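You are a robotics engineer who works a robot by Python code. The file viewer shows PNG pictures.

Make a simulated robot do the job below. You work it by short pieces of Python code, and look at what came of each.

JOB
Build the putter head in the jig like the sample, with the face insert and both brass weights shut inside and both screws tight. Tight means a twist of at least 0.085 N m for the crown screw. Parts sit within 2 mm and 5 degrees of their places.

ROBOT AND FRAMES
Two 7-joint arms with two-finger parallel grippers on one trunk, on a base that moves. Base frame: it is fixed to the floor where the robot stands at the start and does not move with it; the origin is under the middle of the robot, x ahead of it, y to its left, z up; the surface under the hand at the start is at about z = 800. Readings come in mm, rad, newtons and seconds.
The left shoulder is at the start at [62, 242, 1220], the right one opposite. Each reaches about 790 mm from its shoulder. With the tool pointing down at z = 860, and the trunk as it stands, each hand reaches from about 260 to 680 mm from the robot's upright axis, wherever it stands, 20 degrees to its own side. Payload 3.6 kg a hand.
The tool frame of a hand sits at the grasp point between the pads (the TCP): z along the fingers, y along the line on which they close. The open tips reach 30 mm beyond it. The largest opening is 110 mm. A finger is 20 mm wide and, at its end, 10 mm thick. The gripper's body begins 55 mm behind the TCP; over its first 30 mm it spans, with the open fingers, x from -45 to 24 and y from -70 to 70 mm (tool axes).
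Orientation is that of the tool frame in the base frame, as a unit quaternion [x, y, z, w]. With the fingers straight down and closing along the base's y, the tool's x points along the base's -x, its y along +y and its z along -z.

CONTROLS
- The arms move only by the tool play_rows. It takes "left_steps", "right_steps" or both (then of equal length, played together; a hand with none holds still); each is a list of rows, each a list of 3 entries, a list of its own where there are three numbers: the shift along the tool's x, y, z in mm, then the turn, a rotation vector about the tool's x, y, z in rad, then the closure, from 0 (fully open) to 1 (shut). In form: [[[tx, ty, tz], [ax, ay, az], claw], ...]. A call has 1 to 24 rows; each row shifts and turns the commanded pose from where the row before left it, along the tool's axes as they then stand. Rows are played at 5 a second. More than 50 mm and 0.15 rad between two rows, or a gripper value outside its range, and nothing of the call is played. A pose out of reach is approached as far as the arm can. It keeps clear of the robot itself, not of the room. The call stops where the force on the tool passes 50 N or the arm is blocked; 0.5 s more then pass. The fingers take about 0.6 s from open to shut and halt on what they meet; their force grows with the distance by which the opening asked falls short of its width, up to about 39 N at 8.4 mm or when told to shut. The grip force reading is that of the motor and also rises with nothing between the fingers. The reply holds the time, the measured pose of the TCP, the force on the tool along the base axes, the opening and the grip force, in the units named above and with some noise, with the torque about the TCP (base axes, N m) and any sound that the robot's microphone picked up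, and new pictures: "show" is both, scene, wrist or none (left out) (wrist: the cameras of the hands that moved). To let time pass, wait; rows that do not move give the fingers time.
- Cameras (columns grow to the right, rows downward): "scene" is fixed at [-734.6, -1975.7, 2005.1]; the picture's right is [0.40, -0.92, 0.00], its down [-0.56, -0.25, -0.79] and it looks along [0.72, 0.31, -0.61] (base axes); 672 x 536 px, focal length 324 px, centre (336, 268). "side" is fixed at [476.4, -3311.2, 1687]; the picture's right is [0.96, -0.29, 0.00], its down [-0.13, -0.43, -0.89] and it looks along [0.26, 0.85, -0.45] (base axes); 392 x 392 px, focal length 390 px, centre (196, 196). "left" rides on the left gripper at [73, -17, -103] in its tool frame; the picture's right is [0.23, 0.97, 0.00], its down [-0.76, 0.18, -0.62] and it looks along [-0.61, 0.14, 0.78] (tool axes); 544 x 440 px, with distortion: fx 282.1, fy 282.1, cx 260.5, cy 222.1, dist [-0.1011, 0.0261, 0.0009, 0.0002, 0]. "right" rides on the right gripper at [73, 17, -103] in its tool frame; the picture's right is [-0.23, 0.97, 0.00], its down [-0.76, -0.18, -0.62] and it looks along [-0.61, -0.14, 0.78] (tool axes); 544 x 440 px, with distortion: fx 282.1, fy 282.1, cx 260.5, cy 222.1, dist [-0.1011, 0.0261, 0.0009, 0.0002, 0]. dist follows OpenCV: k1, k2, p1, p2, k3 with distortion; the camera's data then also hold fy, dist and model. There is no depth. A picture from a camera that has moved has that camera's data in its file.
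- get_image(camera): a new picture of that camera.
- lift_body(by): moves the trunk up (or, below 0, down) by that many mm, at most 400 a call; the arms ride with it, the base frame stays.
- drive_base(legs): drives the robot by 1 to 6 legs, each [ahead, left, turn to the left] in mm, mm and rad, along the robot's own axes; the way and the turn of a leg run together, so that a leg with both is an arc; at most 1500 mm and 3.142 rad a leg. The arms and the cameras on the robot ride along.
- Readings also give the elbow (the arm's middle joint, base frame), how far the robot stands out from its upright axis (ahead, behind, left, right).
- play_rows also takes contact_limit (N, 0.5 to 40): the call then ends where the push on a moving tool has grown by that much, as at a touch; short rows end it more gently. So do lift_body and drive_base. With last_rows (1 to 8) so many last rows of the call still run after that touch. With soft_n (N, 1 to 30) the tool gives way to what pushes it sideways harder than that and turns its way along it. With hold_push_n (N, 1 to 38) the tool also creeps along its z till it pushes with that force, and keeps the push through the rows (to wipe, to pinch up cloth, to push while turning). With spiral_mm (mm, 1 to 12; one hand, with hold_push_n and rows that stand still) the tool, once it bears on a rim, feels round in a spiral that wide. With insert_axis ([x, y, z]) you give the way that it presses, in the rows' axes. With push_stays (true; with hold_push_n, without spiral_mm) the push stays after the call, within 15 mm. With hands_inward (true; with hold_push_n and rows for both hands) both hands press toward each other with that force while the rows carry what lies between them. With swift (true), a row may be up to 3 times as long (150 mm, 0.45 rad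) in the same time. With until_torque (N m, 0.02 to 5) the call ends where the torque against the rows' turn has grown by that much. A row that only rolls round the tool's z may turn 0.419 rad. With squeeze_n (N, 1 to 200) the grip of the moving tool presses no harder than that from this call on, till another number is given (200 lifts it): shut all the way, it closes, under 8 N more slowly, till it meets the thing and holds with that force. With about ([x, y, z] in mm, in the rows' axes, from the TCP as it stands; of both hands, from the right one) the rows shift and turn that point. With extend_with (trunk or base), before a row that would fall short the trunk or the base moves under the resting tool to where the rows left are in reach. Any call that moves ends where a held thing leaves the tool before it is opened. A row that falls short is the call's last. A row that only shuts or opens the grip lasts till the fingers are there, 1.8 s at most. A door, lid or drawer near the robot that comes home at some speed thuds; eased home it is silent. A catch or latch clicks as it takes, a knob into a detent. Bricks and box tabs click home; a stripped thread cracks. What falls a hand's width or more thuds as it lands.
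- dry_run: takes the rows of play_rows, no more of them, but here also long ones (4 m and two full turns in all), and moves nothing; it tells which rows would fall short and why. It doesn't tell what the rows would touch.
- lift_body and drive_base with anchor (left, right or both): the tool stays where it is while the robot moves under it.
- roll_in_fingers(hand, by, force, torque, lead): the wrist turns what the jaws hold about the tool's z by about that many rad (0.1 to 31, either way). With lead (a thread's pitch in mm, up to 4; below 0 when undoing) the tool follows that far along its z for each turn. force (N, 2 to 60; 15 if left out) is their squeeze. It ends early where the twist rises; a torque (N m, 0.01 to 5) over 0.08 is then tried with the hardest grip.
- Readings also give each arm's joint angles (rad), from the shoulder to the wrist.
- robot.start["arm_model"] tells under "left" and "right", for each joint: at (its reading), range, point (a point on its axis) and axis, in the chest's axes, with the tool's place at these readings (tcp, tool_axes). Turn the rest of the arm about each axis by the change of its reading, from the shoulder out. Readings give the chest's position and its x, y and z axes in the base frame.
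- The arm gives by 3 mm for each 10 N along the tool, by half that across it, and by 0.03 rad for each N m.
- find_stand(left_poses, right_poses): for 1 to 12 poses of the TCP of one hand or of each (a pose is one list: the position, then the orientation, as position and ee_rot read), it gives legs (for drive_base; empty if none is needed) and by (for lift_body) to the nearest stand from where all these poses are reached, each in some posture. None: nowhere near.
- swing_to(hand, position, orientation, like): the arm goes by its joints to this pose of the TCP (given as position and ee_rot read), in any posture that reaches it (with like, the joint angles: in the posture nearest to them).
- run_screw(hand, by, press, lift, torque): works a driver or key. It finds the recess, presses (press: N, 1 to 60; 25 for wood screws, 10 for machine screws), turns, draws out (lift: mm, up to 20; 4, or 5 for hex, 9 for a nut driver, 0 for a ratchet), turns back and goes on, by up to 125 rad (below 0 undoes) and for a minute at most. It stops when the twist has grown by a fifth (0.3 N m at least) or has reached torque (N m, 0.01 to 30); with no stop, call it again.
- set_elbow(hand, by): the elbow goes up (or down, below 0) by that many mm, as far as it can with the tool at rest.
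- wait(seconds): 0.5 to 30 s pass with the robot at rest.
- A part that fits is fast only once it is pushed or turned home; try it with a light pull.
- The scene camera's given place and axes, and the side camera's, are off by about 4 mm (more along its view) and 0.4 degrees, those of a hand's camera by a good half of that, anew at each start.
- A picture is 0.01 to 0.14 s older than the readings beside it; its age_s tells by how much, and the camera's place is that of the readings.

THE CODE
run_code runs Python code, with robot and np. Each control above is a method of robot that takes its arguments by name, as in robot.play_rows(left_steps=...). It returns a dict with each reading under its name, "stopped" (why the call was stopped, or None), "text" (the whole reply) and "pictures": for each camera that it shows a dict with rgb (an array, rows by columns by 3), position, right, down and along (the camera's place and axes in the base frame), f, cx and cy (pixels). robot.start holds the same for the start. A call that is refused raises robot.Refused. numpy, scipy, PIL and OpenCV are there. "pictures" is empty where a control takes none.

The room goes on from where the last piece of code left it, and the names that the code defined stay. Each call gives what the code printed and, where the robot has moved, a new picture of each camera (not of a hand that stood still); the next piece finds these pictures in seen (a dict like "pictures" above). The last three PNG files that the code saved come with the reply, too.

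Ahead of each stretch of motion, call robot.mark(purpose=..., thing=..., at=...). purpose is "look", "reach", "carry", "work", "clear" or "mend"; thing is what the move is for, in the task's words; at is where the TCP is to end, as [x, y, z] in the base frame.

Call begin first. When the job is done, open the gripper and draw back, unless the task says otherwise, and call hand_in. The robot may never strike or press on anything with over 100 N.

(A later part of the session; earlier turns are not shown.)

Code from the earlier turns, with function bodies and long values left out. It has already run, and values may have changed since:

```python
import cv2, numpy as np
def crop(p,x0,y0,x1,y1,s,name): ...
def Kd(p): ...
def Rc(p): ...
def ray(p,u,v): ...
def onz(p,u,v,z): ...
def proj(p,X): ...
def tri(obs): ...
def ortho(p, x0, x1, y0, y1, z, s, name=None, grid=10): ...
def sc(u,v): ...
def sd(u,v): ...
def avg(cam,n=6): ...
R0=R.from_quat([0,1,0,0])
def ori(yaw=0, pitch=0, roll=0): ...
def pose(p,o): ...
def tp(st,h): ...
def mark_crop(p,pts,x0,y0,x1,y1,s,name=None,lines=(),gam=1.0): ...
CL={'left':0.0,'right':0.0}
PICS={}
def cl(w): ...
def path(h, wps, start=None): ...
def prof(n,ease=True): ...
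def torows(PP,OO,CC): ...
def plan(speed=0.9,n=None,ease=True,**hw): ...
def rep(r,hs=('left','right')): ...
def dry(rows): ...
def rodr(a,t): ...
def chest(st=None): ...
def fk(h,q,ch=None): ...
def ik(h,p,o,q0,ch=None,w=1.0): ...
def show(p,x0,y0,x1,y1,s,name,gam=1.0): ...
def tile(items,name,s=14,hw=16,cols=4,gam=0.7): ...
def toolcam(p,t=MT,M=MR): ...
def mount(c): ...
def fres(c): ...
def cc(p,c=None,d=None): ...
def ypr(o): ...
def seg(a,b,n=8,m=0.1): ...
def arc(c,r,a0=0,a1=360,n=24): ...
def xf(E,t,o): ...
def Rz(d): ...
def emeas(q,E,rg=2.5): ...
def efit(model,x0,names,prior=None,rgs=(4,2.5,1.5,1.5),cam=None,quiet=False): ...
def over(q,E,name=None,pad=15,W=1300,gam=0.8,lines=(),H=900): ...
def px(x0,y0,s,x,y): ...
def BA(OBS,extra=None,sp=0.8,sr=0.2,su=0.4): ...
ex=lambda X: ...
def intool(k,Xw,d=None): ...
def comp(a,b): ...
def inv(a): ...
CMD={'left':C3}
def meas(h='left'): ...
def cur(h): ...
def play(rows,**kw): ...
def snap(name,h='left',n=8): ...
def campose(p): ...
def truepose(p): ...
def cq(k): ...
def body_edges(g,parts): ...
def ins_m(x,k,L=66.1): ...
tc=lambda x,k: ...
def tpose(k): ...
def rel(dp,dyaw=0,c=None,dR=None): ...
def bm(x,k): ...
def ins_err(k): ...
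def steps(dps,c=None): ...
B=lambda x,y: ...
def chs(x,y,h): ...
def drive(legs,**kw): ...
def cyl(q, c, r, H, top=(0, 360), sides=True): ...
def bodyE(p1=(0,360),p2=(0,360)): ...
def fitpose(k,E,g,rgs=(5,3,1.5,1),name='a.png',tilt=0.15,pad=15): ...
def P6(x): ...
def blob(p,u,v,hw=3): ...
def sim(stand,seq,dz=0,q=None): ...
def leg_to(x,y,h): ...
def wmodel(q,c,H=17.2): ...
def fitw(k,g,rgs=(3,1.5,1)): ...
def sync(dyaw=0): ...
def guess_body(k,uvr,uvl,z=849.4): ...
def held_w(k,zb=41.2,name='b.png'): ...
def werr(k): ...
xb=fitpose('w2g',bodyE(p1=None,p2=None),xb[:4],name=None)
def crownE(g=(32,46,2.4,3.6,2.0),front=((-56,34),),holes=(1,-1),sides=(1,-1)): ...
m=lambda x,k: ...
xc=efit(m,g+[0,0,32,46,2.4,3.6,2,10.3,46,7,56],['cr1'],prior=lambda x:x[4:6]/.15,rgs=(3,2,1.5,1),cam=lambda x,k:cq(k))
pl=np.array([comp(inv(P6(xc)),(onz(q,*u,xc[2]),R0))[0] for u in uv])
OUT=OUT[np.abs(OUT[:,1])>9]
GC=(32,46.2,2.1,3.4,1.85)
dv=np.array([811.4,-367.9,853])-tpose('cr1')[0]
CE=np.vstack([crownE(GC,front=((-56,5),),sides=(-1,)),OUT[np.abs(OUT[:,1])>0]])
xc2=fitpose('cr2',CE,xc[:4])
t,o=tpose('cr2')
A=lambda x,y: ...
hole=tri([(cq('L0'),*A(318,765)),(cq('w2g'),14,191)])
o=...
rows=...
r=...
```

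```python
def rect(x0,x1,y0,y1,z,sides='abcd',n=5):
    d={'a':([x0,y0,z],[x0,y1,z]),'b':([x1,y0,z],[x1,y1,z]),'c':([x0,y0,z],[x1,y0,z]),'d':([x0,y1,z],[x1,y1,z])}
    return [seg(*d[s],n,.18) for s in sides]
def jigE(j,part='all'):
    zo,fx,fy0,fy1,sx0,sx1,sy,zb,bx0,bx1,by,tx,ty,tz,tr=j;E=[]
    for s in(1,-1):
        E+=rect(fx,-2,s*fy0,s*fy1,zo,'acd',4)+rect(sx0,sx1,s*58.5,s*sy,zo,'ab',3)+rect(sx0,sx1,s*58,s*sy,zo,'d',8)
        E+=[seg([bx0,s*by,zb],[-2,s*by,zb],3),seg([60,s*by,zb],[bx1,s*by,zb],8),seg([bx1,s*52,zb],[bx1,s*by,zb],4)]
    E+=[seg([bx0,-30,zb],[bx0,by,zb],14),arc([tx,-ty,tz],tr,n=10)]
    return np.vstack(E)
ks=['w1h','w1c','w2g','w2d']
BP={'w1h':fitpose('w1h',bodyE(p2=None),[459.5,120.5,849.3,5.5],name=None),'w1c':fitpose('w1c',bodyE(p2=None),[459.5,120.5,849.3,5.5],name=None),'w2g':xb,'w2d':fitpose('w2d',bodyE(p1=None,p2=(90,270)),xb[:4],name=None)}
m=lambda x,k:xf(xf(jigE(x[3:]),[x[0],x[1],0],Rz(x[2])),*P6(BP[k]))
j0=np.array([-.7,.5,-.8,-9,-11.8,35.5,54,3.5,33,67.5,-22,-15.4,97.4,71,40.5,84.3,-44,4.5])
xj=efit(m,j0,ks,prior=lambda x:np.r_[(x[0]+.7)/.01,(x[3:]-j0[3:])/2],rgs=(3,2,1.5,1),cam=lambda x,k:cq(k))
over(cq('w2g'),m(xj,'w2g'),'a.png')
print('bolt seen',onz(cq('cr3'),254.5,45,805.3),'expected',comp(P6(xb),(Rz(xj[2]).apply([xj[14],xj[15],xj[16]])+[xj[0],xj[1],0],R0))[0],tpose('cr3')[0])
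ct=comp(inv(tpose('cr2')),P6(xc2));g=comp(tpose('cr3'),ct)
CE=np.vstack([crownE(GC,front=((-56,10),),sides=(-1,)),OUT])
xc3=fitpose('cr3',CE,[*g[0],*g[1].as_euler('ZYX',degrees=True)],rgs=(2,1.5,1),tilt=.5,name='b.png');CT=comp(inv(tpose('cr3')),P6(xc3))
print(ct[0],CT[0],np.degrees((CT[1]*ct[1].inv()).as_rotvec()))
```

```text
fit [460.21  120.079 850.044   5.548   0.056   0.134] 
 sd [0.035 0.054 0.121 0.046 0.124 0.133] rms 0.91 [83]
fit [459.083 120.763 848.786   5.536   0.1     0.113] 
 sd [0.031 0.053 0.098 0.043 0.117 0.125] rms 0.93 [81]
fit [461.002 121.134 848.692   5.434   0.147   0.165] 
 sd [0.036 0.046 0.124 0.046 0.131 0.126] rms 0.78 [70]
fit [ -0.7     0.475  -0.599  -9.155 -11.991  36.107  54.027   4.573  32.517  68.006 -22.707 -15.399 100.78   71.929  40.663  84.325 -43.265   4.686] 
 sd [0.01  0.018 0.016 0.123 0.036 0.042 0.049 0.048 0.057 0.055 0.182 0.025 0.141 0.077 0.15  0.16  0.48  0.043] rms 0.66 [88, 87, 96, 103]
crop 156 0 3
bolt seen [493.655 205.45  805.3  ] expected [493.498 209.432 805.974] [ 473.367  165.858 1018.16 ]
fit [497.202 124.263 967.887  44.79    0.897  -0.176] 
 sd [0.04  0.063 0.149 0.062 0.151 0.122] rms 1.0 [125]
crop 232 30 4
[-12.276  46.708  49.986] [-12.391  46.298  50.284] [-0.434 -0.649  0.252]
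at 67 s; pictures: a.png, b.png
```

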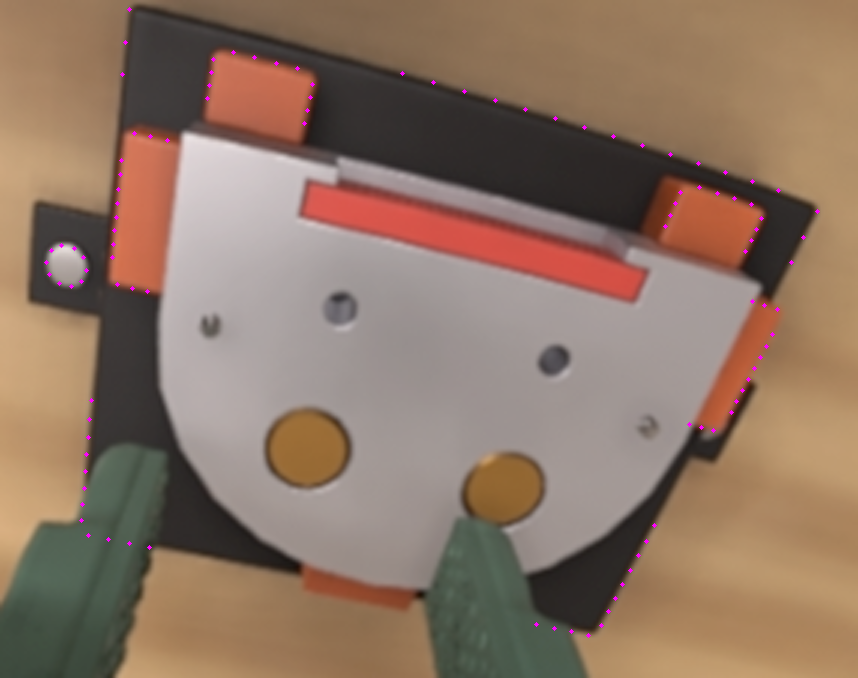

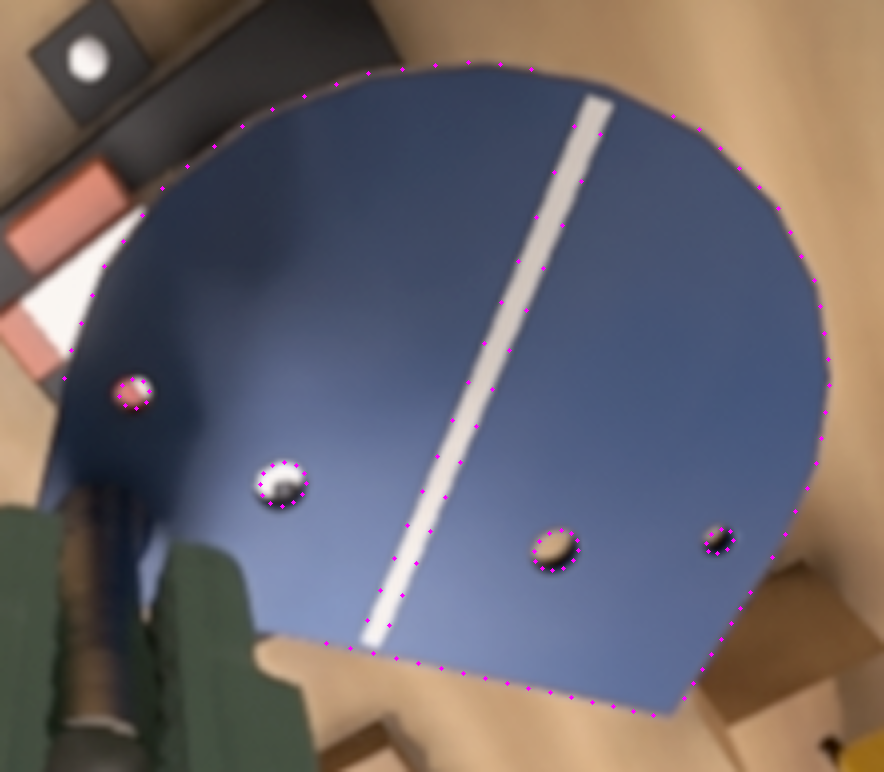

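```python
TH=3.3
Bm=(np.array([461,117.5,849.3]),Rz(5.45))
o_t=ori(5.45-180);tg=Bm[0]+[0,0,TH+14]-o_t.apply(CT[0]);tg=tg+CMD['left'][0]-tpose('cr3')[0];print(tg)
rows=plan(left=[(tg+[0,0,25],o_t,1),(tg,o_t,1)],speed=0.65);d_=dry(rows)
if 'every row' in d_['text']:
    r=play(rows);p=snap('cr4')
    JE=xf(jigE(xj[3:]),[xj[0],xj[1],0],Rz(xj[2]))
    over(cq('cr4'),xf(JE,*Bm),'a.png',pad=30)
```

```text
[470.365 164.128 916.724]
10 rows: every row is in reach
left [466.2 164.4 915.8] ypr [-174.04    0.23    0.1 ] w 12.7 g 39.4 F [-0.1, -0.9, -1.4] M [0.04, 0.06, -0.04]
stopped: None ["left joints allow a turn about the tool's z of: [1.396, -4.887]"]
 cmd [470.365 164.128 916.724] [-174.55    0.     -0.  ]
cr4 from cam [468.67  164.423 916.412] [-174.35    0.06    0.03]
crop 184 0 3
at 69 s; pictures: scene, left, side, a.png
```

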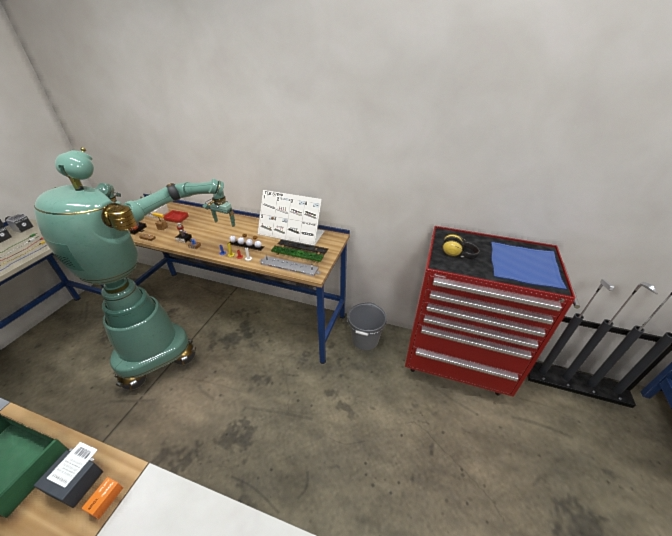

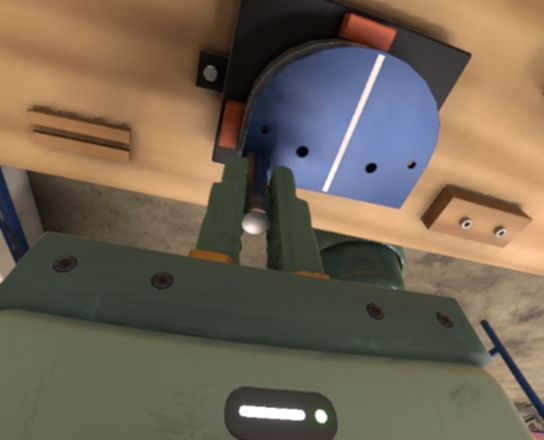

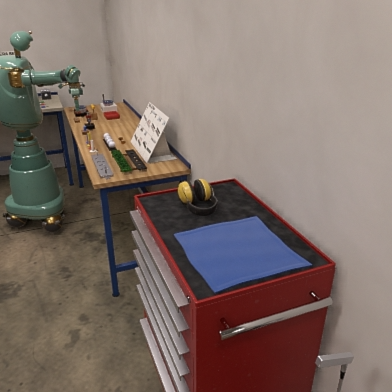

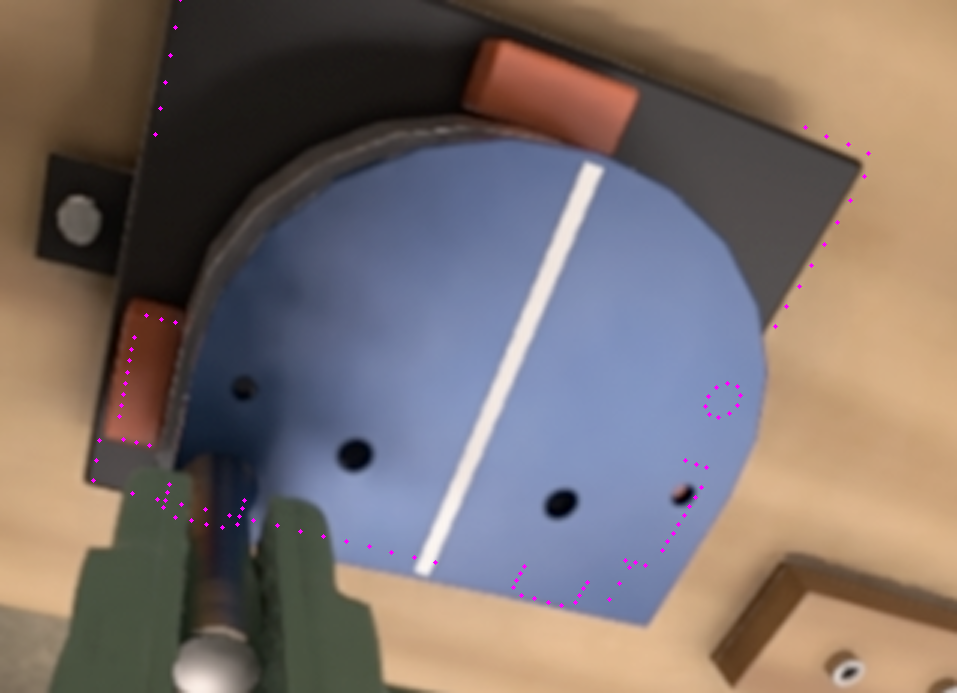

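```python
def jigB():
    zo,fx,fy0,fy1,sx0,sx1,sy,zb,bx0,bx1,by,tx,ty,tz,tr=xj[3:]
    E=[seg([bx0,by,zb],[18,by,zb],8),seg([60,by,zb],[95,by,zb],10),seg([58,-by,zb],[bx1,-by,zb],12),seg([bx1,-by,zb],[bx1,25,zb],20),seg([bx0,66,zb],[bx0,by,zb],4,.25),arc([tx,ty,tz],tr,n=12)]
    E+=rect(sx0,sx1,59,sy,zo,'a',4)+rect(sx0,sx1,58,sy,zo,'d',8)
    return xf(np.vstack(E),[xj[0],xj[1],0],Rz(xj[2]))
JB=jigB()
BO=np.vstack([seg([3,56,0],[28,56,0],6),OUT[OUT[:,1]>15]])
def crown_err(k,g,name='a.png',rgs=(6,3,1.5,1)):
    xB=fitpose(k,JB,g,rgs=rgs,name=None,tilt=.12)
    g=comp(tpose(k),CT);xC=fitpose(k,np.vstack([crownE(GC,front=((-56,8),),sides=(-1,)),OUT[OUT[:,1]<35]]),[*g[0],*g[1].as_euler('ZYX',degrees=True)],rgs=(2,1.5,1),tilt=.5,name=None)
    over(cq(k),np.vstack([xf(np.vstack([JB,BO]),*P6(xB))]),name,gam=0.55,H=1000)
    for nm,C in (('fit',P6(xC)),('held',comp(tpose(k),CT)),('table',comp(tpose(k),ct))):
        es=[comp(P6(xB),([32,s*46,0],R0))[0]-comp(C,([32,s*46,-TH],R0))[0] for s in(1,-1)]
        print(nm,'pin L',es[0],'pin R',es[1],'dyaw',round(xB[3]-C[1].as_euler('ZYX',degrees=True)[0],2))
    return xB,xC
xB,xC=crown_err('cr4',[461,119.8,849.3,4.6])
```

```text
fit [459.532 119.987 849.322   4.848  -0.069  -0.221] 
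 sd [0.068 0.067 0.149 0.048 0.107 0.09 ] rms 1.04 [74]
fit [460.414 116.736 865.452   6.066  -0.345  -0.202] 
 sd [0.039 0.07  0.139 0.057 0.14  0.11 ] rms 0.78 [118]
crop 188 0 4
fit pin L [  0.135   2.677 -13.   ] pin R [ -1.81    2.491 -12.97 ] dyaw -1.22
held pin L [ -0.626   2.548 -13.012] pin R [ -1.825   2.439 -12.993] dyaw -0.75
table pin L [ -0.605   2.794 -14.02 ] pin R [ -2.205   2.644 -13.305] dyaw -1.0
at 69 s; pictures: a.png
```

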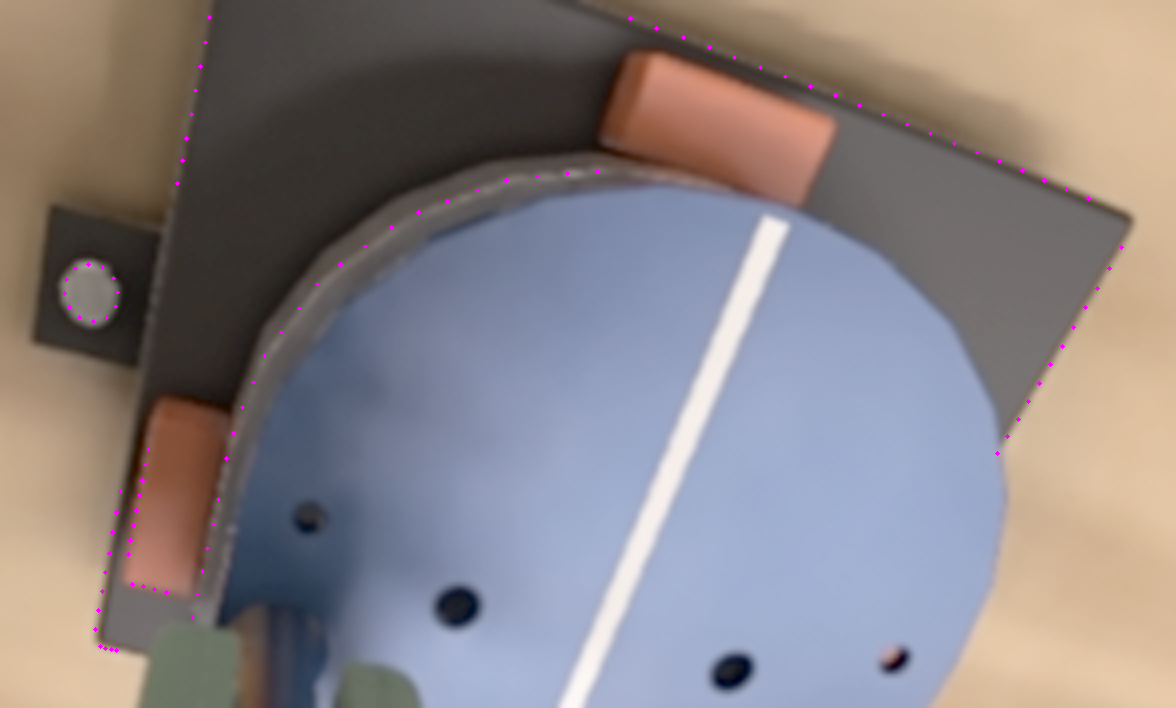

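```python
r=play(plan(left=[rel([-.37,3.0,-4.5],-1.0),rel([-.37,3.0,-8],-1.0)],n=4))
p=snap('cr5');xB,xC=crown_err('cr5',xB[:4],rgs=(3,1.5,1))
def holes(k,name='b.png'):
    C=comp(tpose(k),CT);uv=proj(cq(k),[comp(C,(h,R0))[0] for h in([32,46.2,0],[24.1,22,0],[24.1,-22,0],[32,-46.2,0])])
    tile([(PICS[k],*u) for u in uv],name,s=16,hw=11,cols=4,gam=.45)
holes('cr5')
```

```text
left [466.  168.7 908.4] ypr [-174.73    0.23   -0.01] w 12.7 g 39.2 F [0.6, -0.7, -0.8] M [0.07, 0.04, -0.02]
stopped: None ["left joints allow a turn about the tool's z of: [1.222, -4.887]"]
 cmd [469.995 167.128 908.724] [-175.55    0.     -0.  ]
cr5 from cam [468.141 167.695 909.071] [-175.23    0.09   -0.01]
fit [459.556 119.96  849.623   4.829  -0.091  -0.284] 
 sd [0.067 0.064 0.144 0.046 0.106 0.086] rms 1.06 [76]
fit [459.125 120.153 858.16    5.191  -0.135  -0.086] 
 sd [0.041 0.069 0.145 0.057 0.141 0.112] rms 0.69 [117]
crop 191 0 4
fit pin L [ 0.73  -0.365 -5.421] pin R [ 0.151 -0.415 -5.103] dyaw -0.36
held pin L [-0.044 -0.497 -5.396] pin R [ 0.14  -0.481 -5.207] dyaw 0.12
table pin L [-0.019 -0.251 -6.404] pin R [-0.237 -0.269 -5.519] dyaw -0.14
at 71 s; pictures: scene, left, side, a.png, b.png
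```

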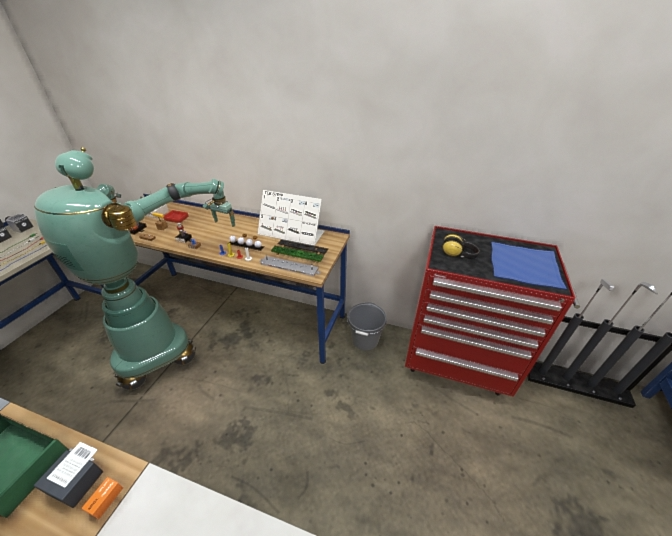

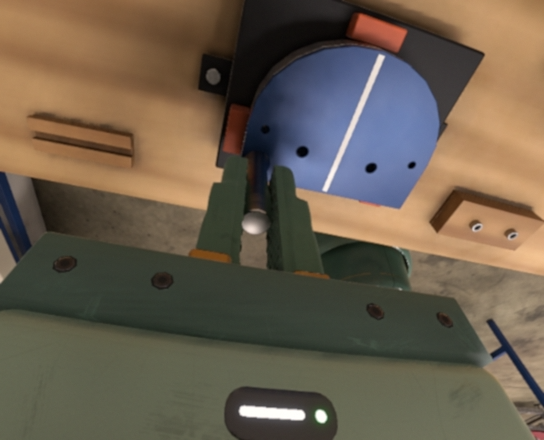

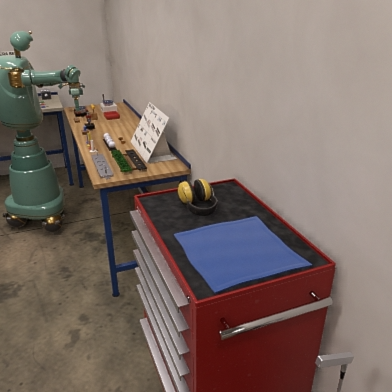

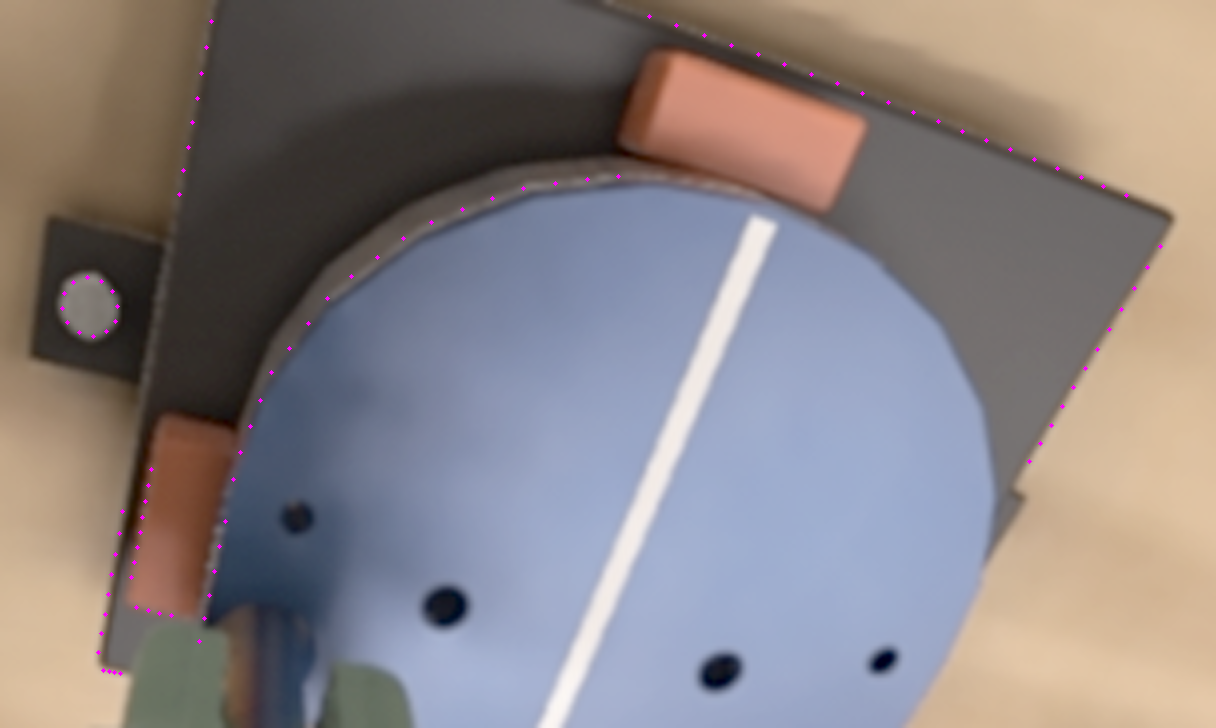

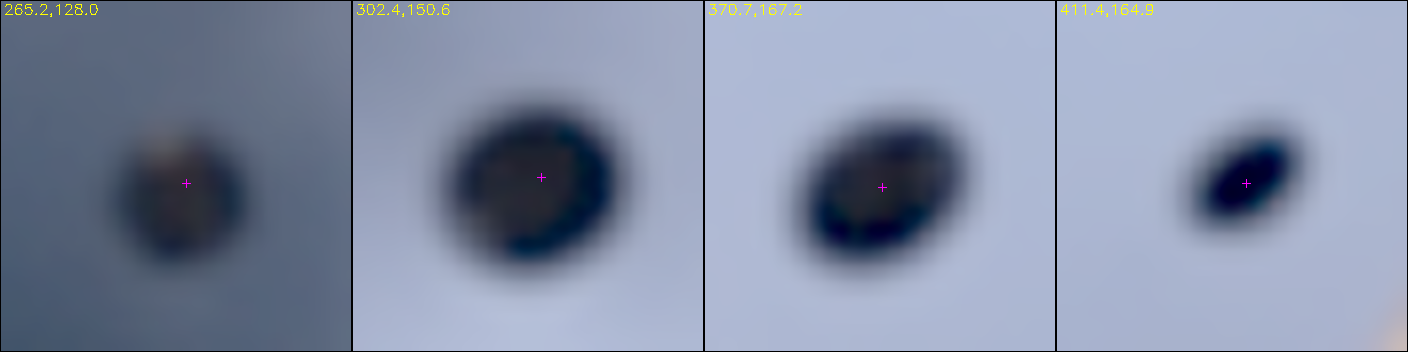

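```python
rows=steps([[.45,-.25,-1.2],[0,0,-1.2],[0,0,-1.1],[0,0,-1],[0,0,-1],[0,0,-1],[0,0,-1]]);rows['left_steps'][0][1]=[0,0,float(np.radians(.22))]
r=play(rows,contact_limit=6)
p=snap('cr6');dlt=tpose('cr6')[0]-PICS['cr6']['tcp']-(tpose('cr5')[0]-PICS['cr5']['tcp'])
xB,xC=crown_err('cr6',np.r_[xB[:3]+dlt,xB[3]],rgs=(5,3,1.5,1));holes('cr6')
```

```text
left [466.2 167.4 904.2] ypr [-175.3    -0.23    0.01] w 12.7 g 39.2 F [-0.2, -0.2, 0.4] M [0.02, -0.06, -0.05]
stopped: stopped in row 7 (left hand): the force on the tool changed by as much as was asked; the commanded pose now lies on the row's line, as far along as the tool got ["left joints allow a turn about the tool's z of: [1.222, -4.887]", "stopped in row 7 (left hand): the force on the tool changed by as much as was asked; the commanded pose now lies on the row's line, as far along as the tool got"]
 cmd [466.2 167.4 904.2] [-175.77    0.     -0.  ]
cr6 from cam [466.368 167.772 904.196] [-175.57   -0.1     0.01]
fit [456.633 120.185 848.859   4.942  -0.025  -0.184] 
 sd [0.066 0.062 0.138 0.044 0.105 0.085] rms 1.01 [75]
fit [457.292 120.299 853.111   4.731  -0.312  -0.246] 
 sd [0.043 0.076 0.173 0.069 0.155 0.13 ] rms 0.79 [101]
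crop 188 0 4
fit pin L [-0.858  0.003 -1.062] pin R [-0.517  0.031 -1.163] dyaw 0.21
held pin L [-1.477 -0.177 -1.307] pin R [-0.579 -0.104 -1.308] dyaw 0.56
table pin L [-1.447  0.069 -2.315] pin R [-0.954  0.11  -1.621] dyaw 0.31
at 73 s; pictures: scene, left, side, a.png, b.png
```

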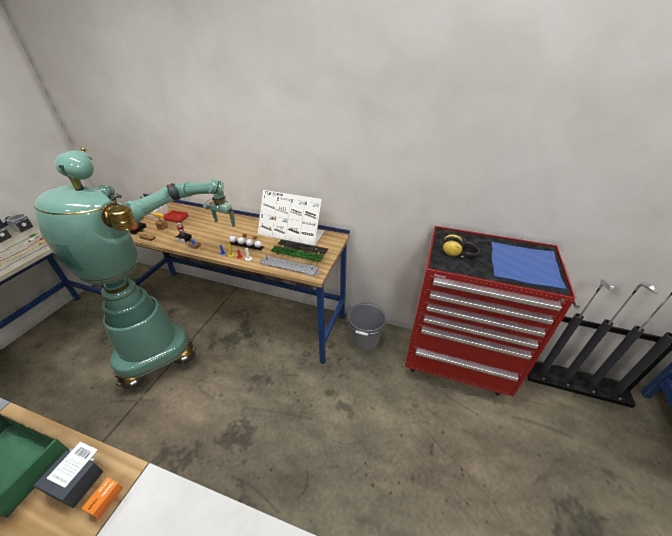

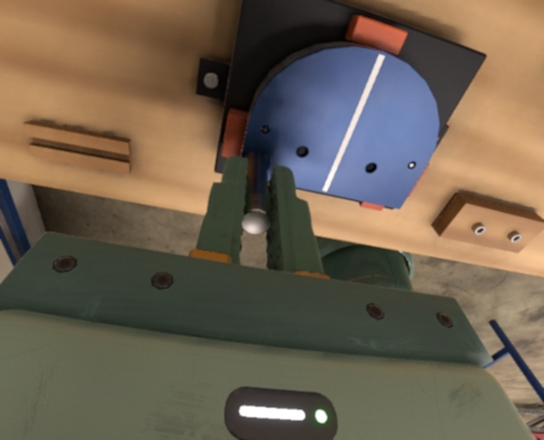

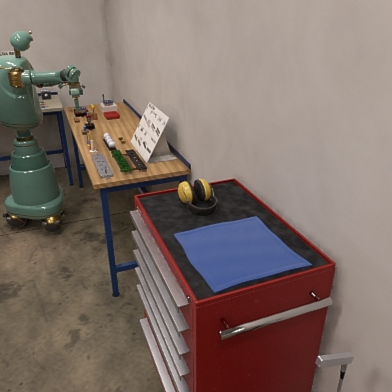

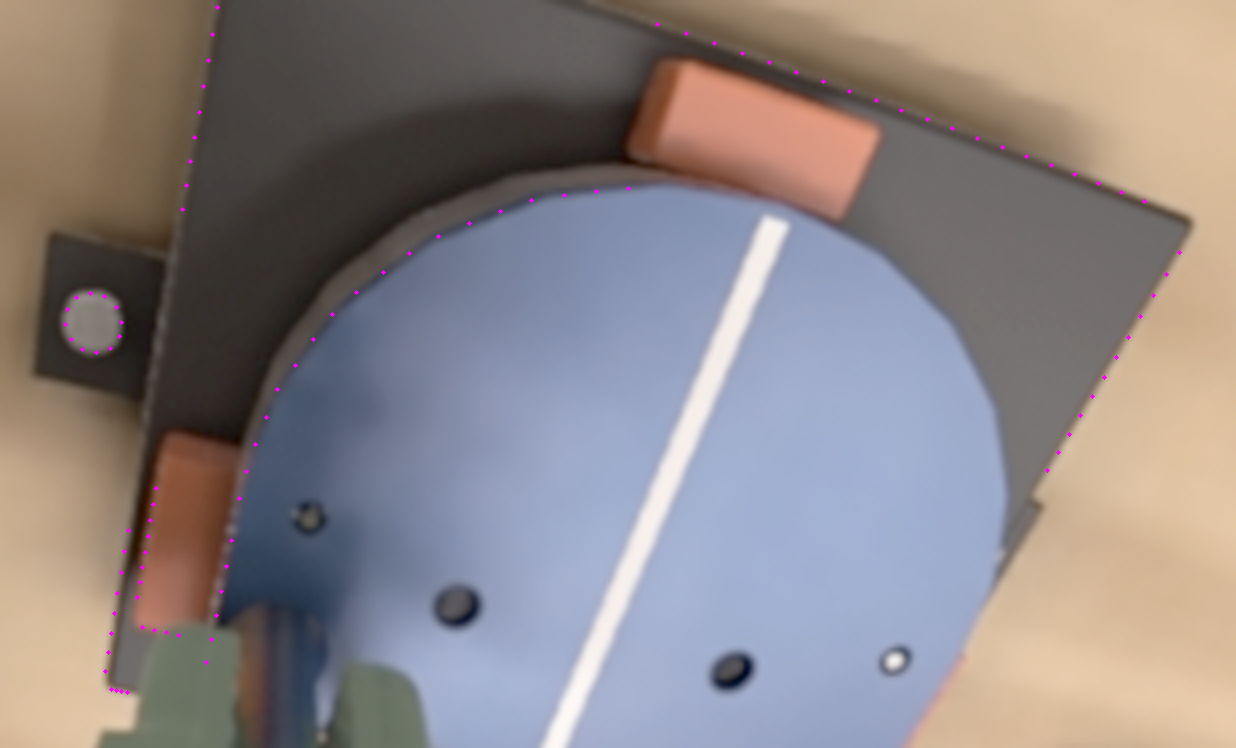

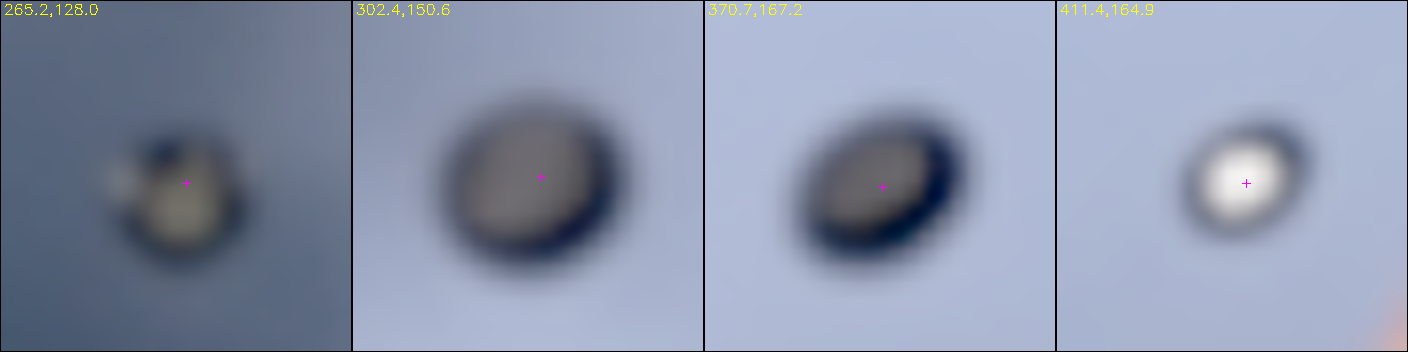

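```python
robot.mark(purpose='clear',thing='crown',at=[464,167,958])
rows=steps([[0,0,0],[0,0,0]],c=cl(30));CL['left']=cl(30)
rows['left_steps']+=plan(left=[rel([-2,0,54],c=cl(30))],speed=0.5)['left_steps']
r=play(rows);sync(0.3)
p=snap('cr7')
CF=np.vstack([crownE(GC,front=((-56,30),),sides=(-1,1)),OUT[OUT[:,1]<0]])
xB=fitpose('cr7',JB,xB[:4],rgs=(4,2,1.5,1),name=None);xC=fitpose('cr7',CF,xC[:4],rgs=(4,2,1.5,1),tilt=1,pad=25)
print(comp(inv(P6(xB)),P6(xC))[0],xC[3:]-xB[3:])
show(PICS['cr6'],425,180,544,260,10,'b.png',0.8)
show(PICS['w1b'],410,95,535,170,10,'c.png',0.8)
```

```text
left [463.9 167.6 957.5] ypr [-175.3    -0.11    0.  ] w 29.6 g 0.1 F [-0.7, 0.9, -0.1] M [-0.02, -0.02, 0.0]
stopped: None ["left joints allow a turn about the tool's z of: [1.571, -4.887]"]
 cmd [464.2 167.4 958.2] [-175.77    0.     -0.  ]
cr7 from cam [464.26  167.591 957.493] [-175.37   -0.05    0.  ]
fit [456.564 120.245 848.934   5.204  -0.088  -0.221] 
 sd [0.082 0.07  0.192 0.047 0.133 0.108] rms 0.72 [75]
fit [457.289 120.768 853.842   4.912  -0.093   0.017] 
 sd [0.068 0.085 0.244 0.081 0.278 0.18 ] rms 0.55 [105]
crop 217 18 5
[0.776 0.437 4.909] [-0.291 -0.005  0.238]
at 75 s; pictures: scene, left, side, a.png, b.png, c.png
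```

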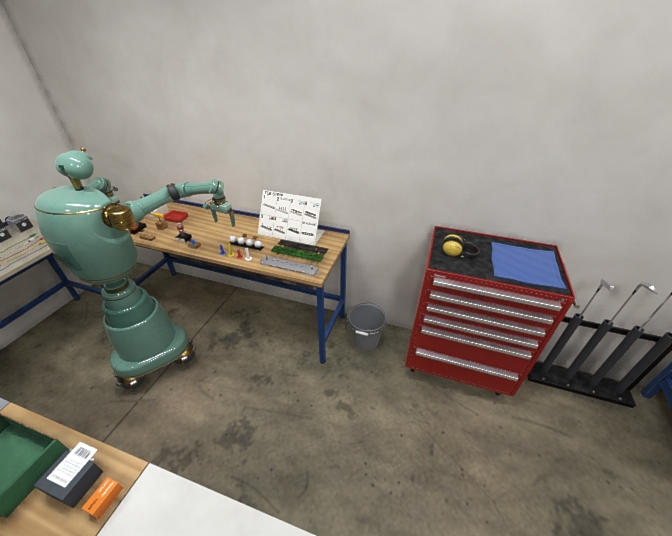

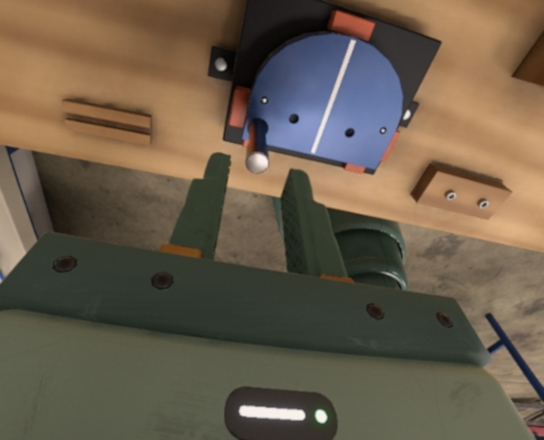

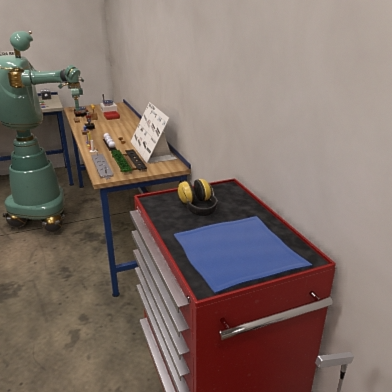

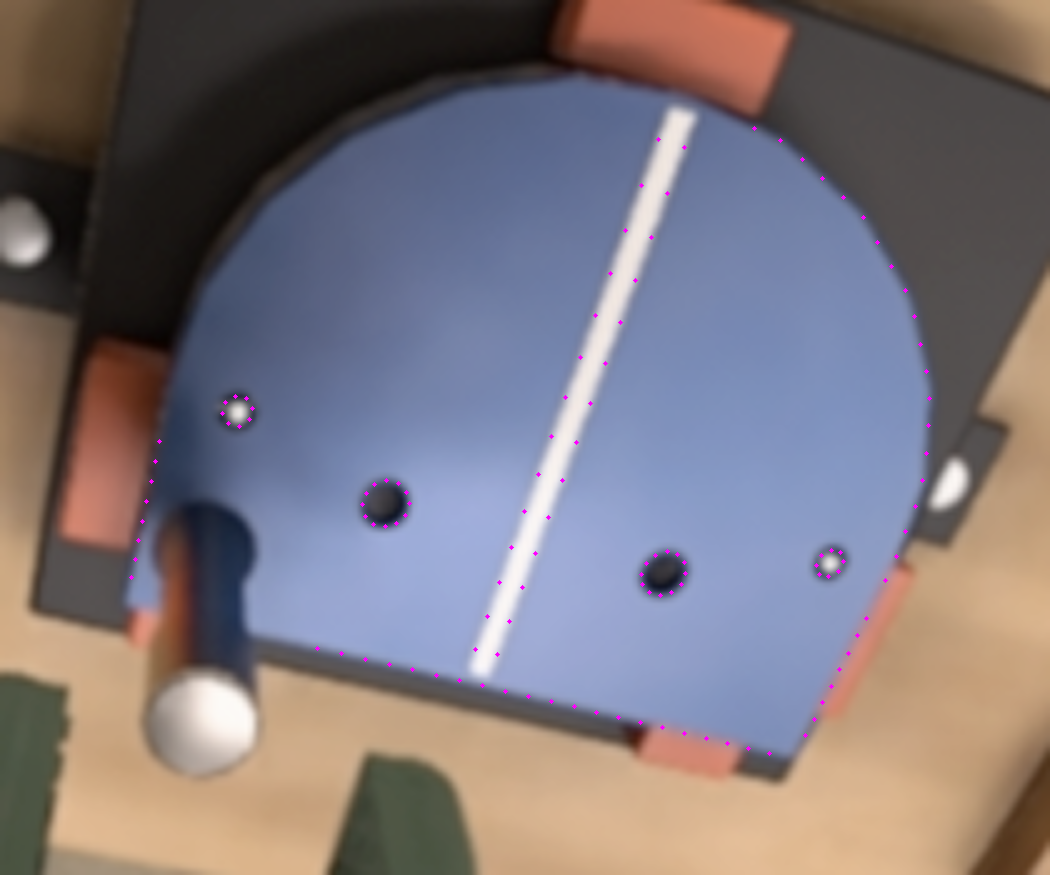

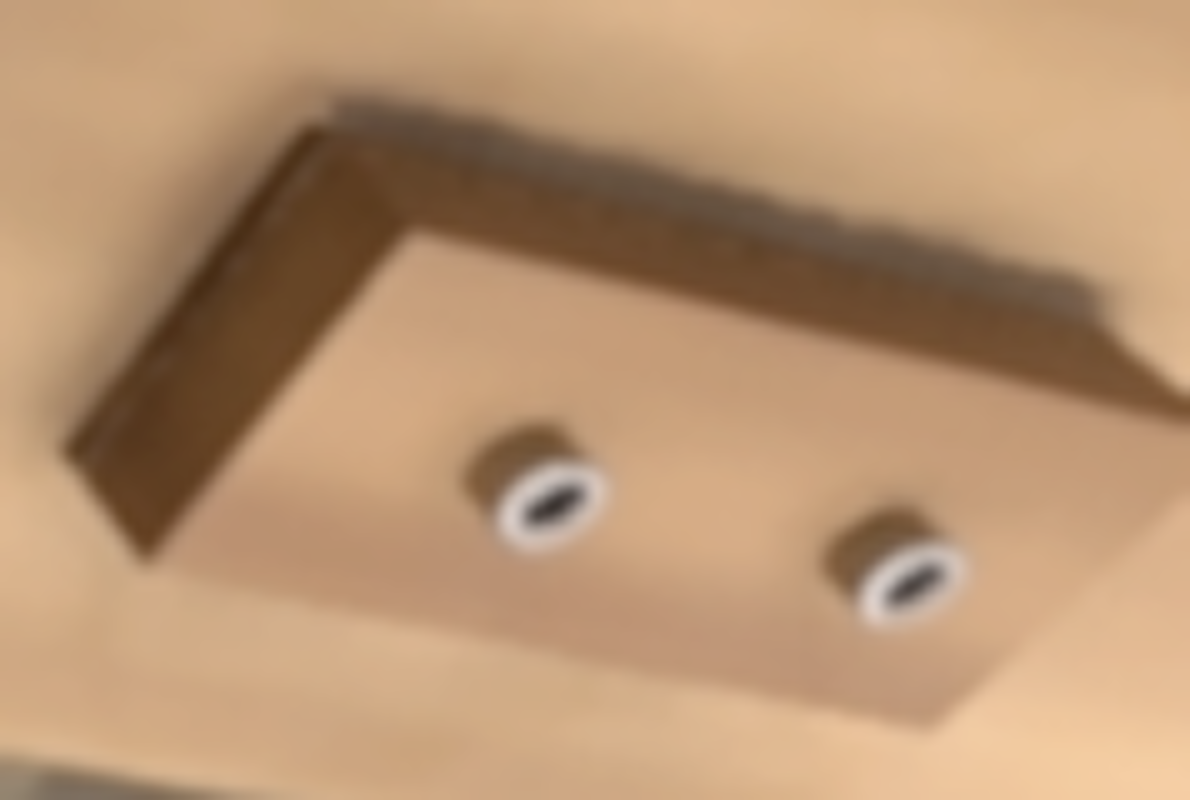

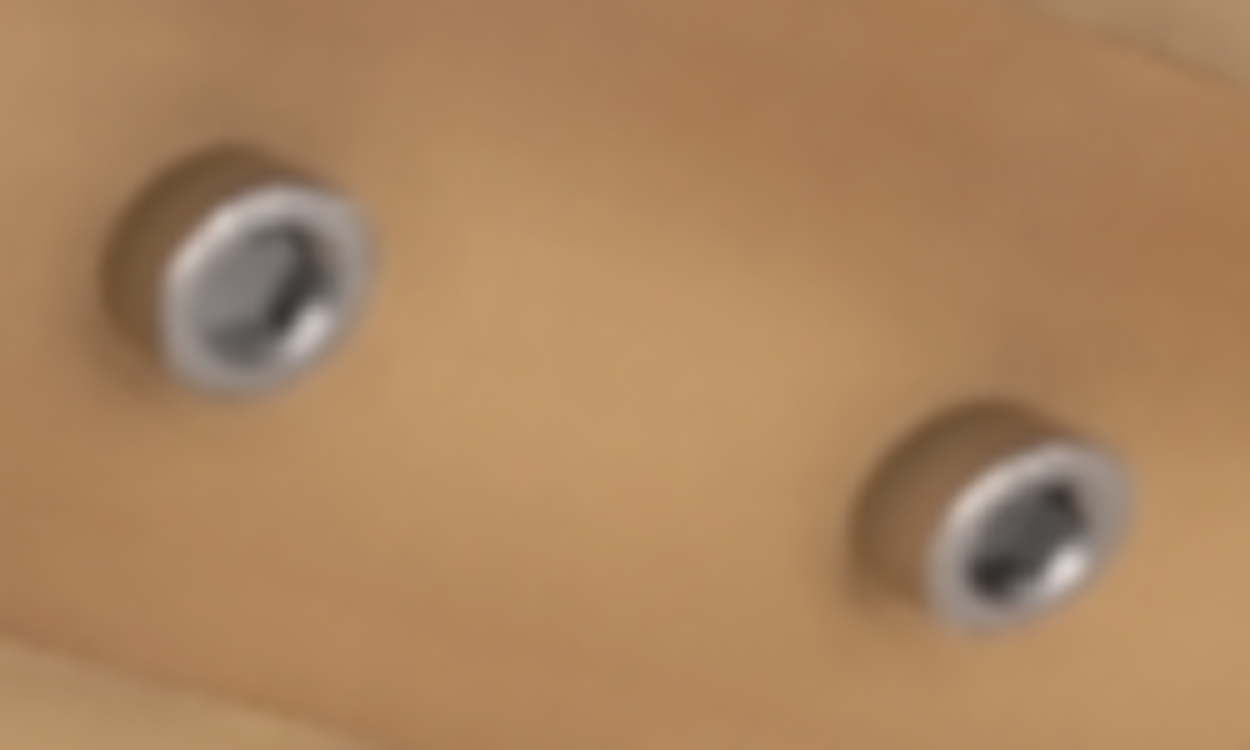

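```python
def headE(q,c,r=5,H=6):
    v=q['position'][:2]-np.array(c[:2]);a=np.degrees(np.arctan2(v[1],v[0]))
    return np.vstack([arc(c,r-.15,n=18),arc([c[0],c[1],c[2]-H],r,a-65,a+65,8)])
m=lambda x,k:np.vstack([headE(cq(k),[x[0],x[1],x[4]],x[5],x[6]),headE(cq(k),[x[2],x[3],x[4]],x[5],x[6])])
PICS['w1a']['cmd']=(np.array([501.4,-155.9,894.8]),PICS['w1a']['cmd'][1]);PICS['w1a'].pop('tp',None)
s1=tri([(cq('w1a'),*px(350,85,10,282,282)),(cq('w1b'),*px(410,95,10,268,290))]);s2=tri([(cq('w1a'),*px(350,85,10,875,463)),(cq('w1b'),*px(410,95,10,1030,537))]);print(s1,s2)
xs=efit(m,[*s1[0][:2],*s2[0][:2],s2[0][2],5,6],['w1a','w1b'],rgs=(2,1.5,1),cam=lambda x,k:cq(k))
for z in (818,820,822): print(z,onz(cq('cr6'),*px(425,180,10,553,505),z),onz(cq('cr6'),*px(425,180,10,912,585),z))
```

```text
(array([456.149, -92.176, 822.254]), [0.31, 0.31]) (array([452.294, -48.206, 822.173]), [0.21, 0.21])
fit [456.128 -91.848 452.391 -47.549 821.018   4.626   5.389] 
 sd [0.054 0.17  0.057 0.249 0.255 0.033 0.085] rms 1.02 [42, 43]
818 [448.45 -53.91 818.  ] [452.04 -98.62 818.  ]
820 [449.4   -51.328 820.   ] [452.952 -95.563 820.   ]
822 [450.35  -48.746 822.   ] [453.864 -92.505 822.   ]
at 75 s; pictures: none, as the robot has not moved
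```

```python
o_s=ori(-86);tg=np.array([449.8,-48.9,861])-o_s.apply([-.8,0,0])
rows=plan(left=[([458,70,945],ori(-140),cl(26)),(tg+[0,6,28],ori(-92),cl(22)),(tg,o_s,cl(22))],speed=0.85);d_=dry(rows)
def fithead(k,g,name='a.png',H=5.7,rgs=(5,3,1.5,1)):
    m=lambda x,k:headE(cq(k),[x[0],x[1],g[2]],x[2],H)
    x=efit(m,[g[0],g[1],4.9],[k],prior=lambda x:(x[2]-4.9)/.05,rgs=rgs,cam=lambda x,k:cq(k))
    over(cq(k),m(x,k),name,pad=30,H=700);t,o=tpose(k);X=np.array([x[0],x[1],g[2]]);print('head top in tool',o.inv().apply(X-t));return X
if 'every row' in d_['text']:
    robot.mark(purpose='reach',thing='first crown screw',at=[float(tg[0]),float(tg[1]),848.5])
    r=play(rows);p=snap('s1a');show(p,200,90,320,220,7,'b.png',0.8)
```

```text
14 rows: every row is in reach
left [450.8 -47.4 860.3] ypr [-85.79  -0.09  -0.24] w 23.6 g 0.0 F [0.6, 0.1, 0.3] M [0.02, 0.0, 0.02]
stopped: None ["left joints allow a turn about the tool's z of: [3.316, -2.618]"]
 cmd [449.744 -48.102 861.   ] [-86.  -0.  -0.]
s1a from cam [450.151 -47.819 861.051] [-85.9   -0.05  -0.09]
at 79 s; pictures: scene, left, side, b.png
```

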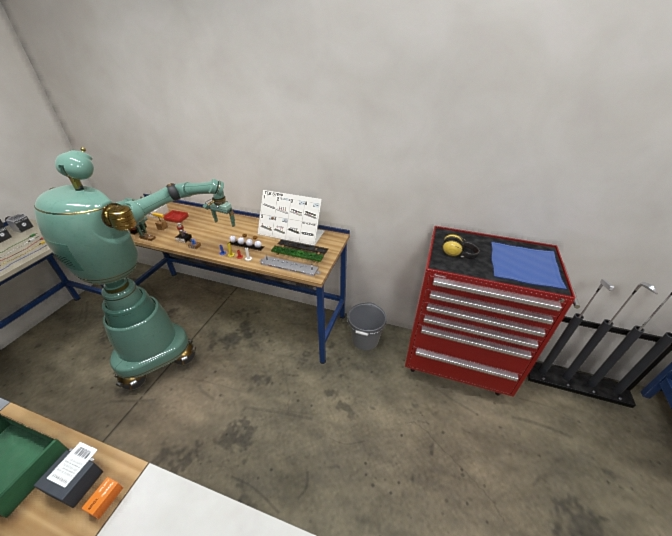

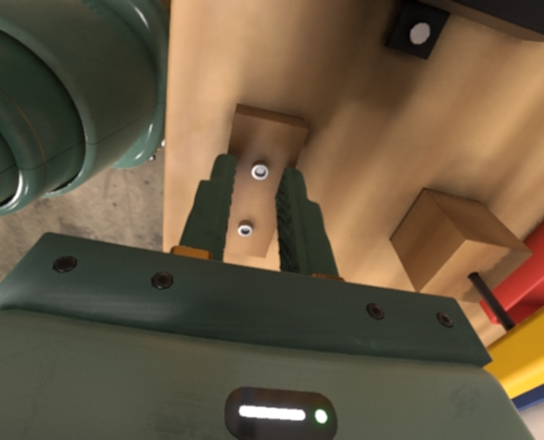

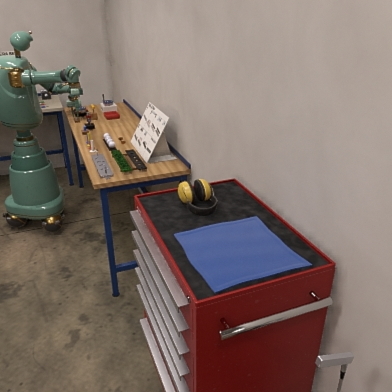

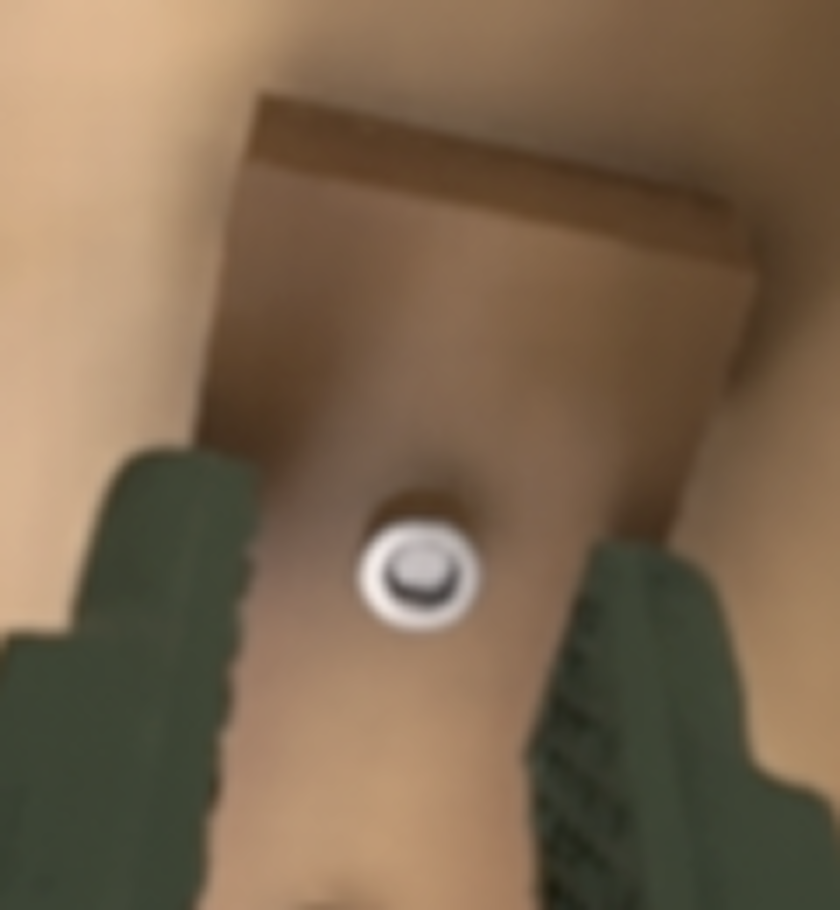

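```python
for z in (820.5,821.5,822.5):
    a=onz(cq('s1a'),259.5,171.6,z);b=onz(cq('s1a'),245,229.3,z);print(z,a,b,np.linalg.norm(a-b))
X=fithead('s1a',onz(cq('s1a'),259.5,171.6,821.7),rgs=(2,1.5,1))
X_2=fithead('s1a',onz(cq('s1a'),245,229.3,821.7),rgs=(2,1.5,1));print(np.linalg.norm(X-X_2))
t,o=tpose('s1a');dv=X-(t+o.apply([-.8,0,26.4]));print(dv)
r=play(steps([[dv[0],dv[1],dv[2]*.3],[0,0,dv[2]*.3],[0,0,dv[2]*.2],[0,0,dv[2]*.12],[0,0,dv[2]*.08]],c=cl(19)),contact_limit=3)
p=snap('s1b');X=fithead('s1b',X)
```

```text
820.5 [452.301 -49.747 820.5  ] [455.949 -93.368 820.5  ] 43.77298935177791
821.5 [452.142 -49.23  821.5  ] [455.764 -92.544 821.5  ] 43.46553277954504
822.5 [451.982 -48.713 822.5  ] [455.579 -91.721 822.5  ] 43.15807620731215
fit [452.206 -49.279   4.897] 
 sd [0.057 0.055 0.032] rms 0.48 [25]
crop 221 129 8
head top in tool [-1.636  2.005 39.346]
fit [455.796 -93.474   4.899] 
 sd [0.071 0.08  0.039] rms 0.46 [23]
crop 207 189 9
head top in tool [-45.974   2.427  39.308]
44.340581816553744
[  2.039  -0.681 -12.95 ]
left [452.7 -50.4 848. ] ypr [-85.79  -0.09  -0.24] w 18.8 g 0.1 F [-0.7, -0.2, 0.2] M [-0.01, -0.01, -0.01]
stopped: None ["left joints allow a turn about the tool's z of: [3.142, -2.618]"]
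 cmd [451.783 -48.783 848.05 ] [-86.  -0.  -0.]
s1b from cam [452.24  -49.277 847.936] [-85.91  -0.07  -0.09]
fit [451.743 -48.906   4.89 ] 
 sd [0.054 0.053 0.031] rms 0.67 [25]
crop 216 136 8
head top in tool [ 0.374 -0.429 26.237]
at 80 s; pictures: scene, left, side, a.png
```

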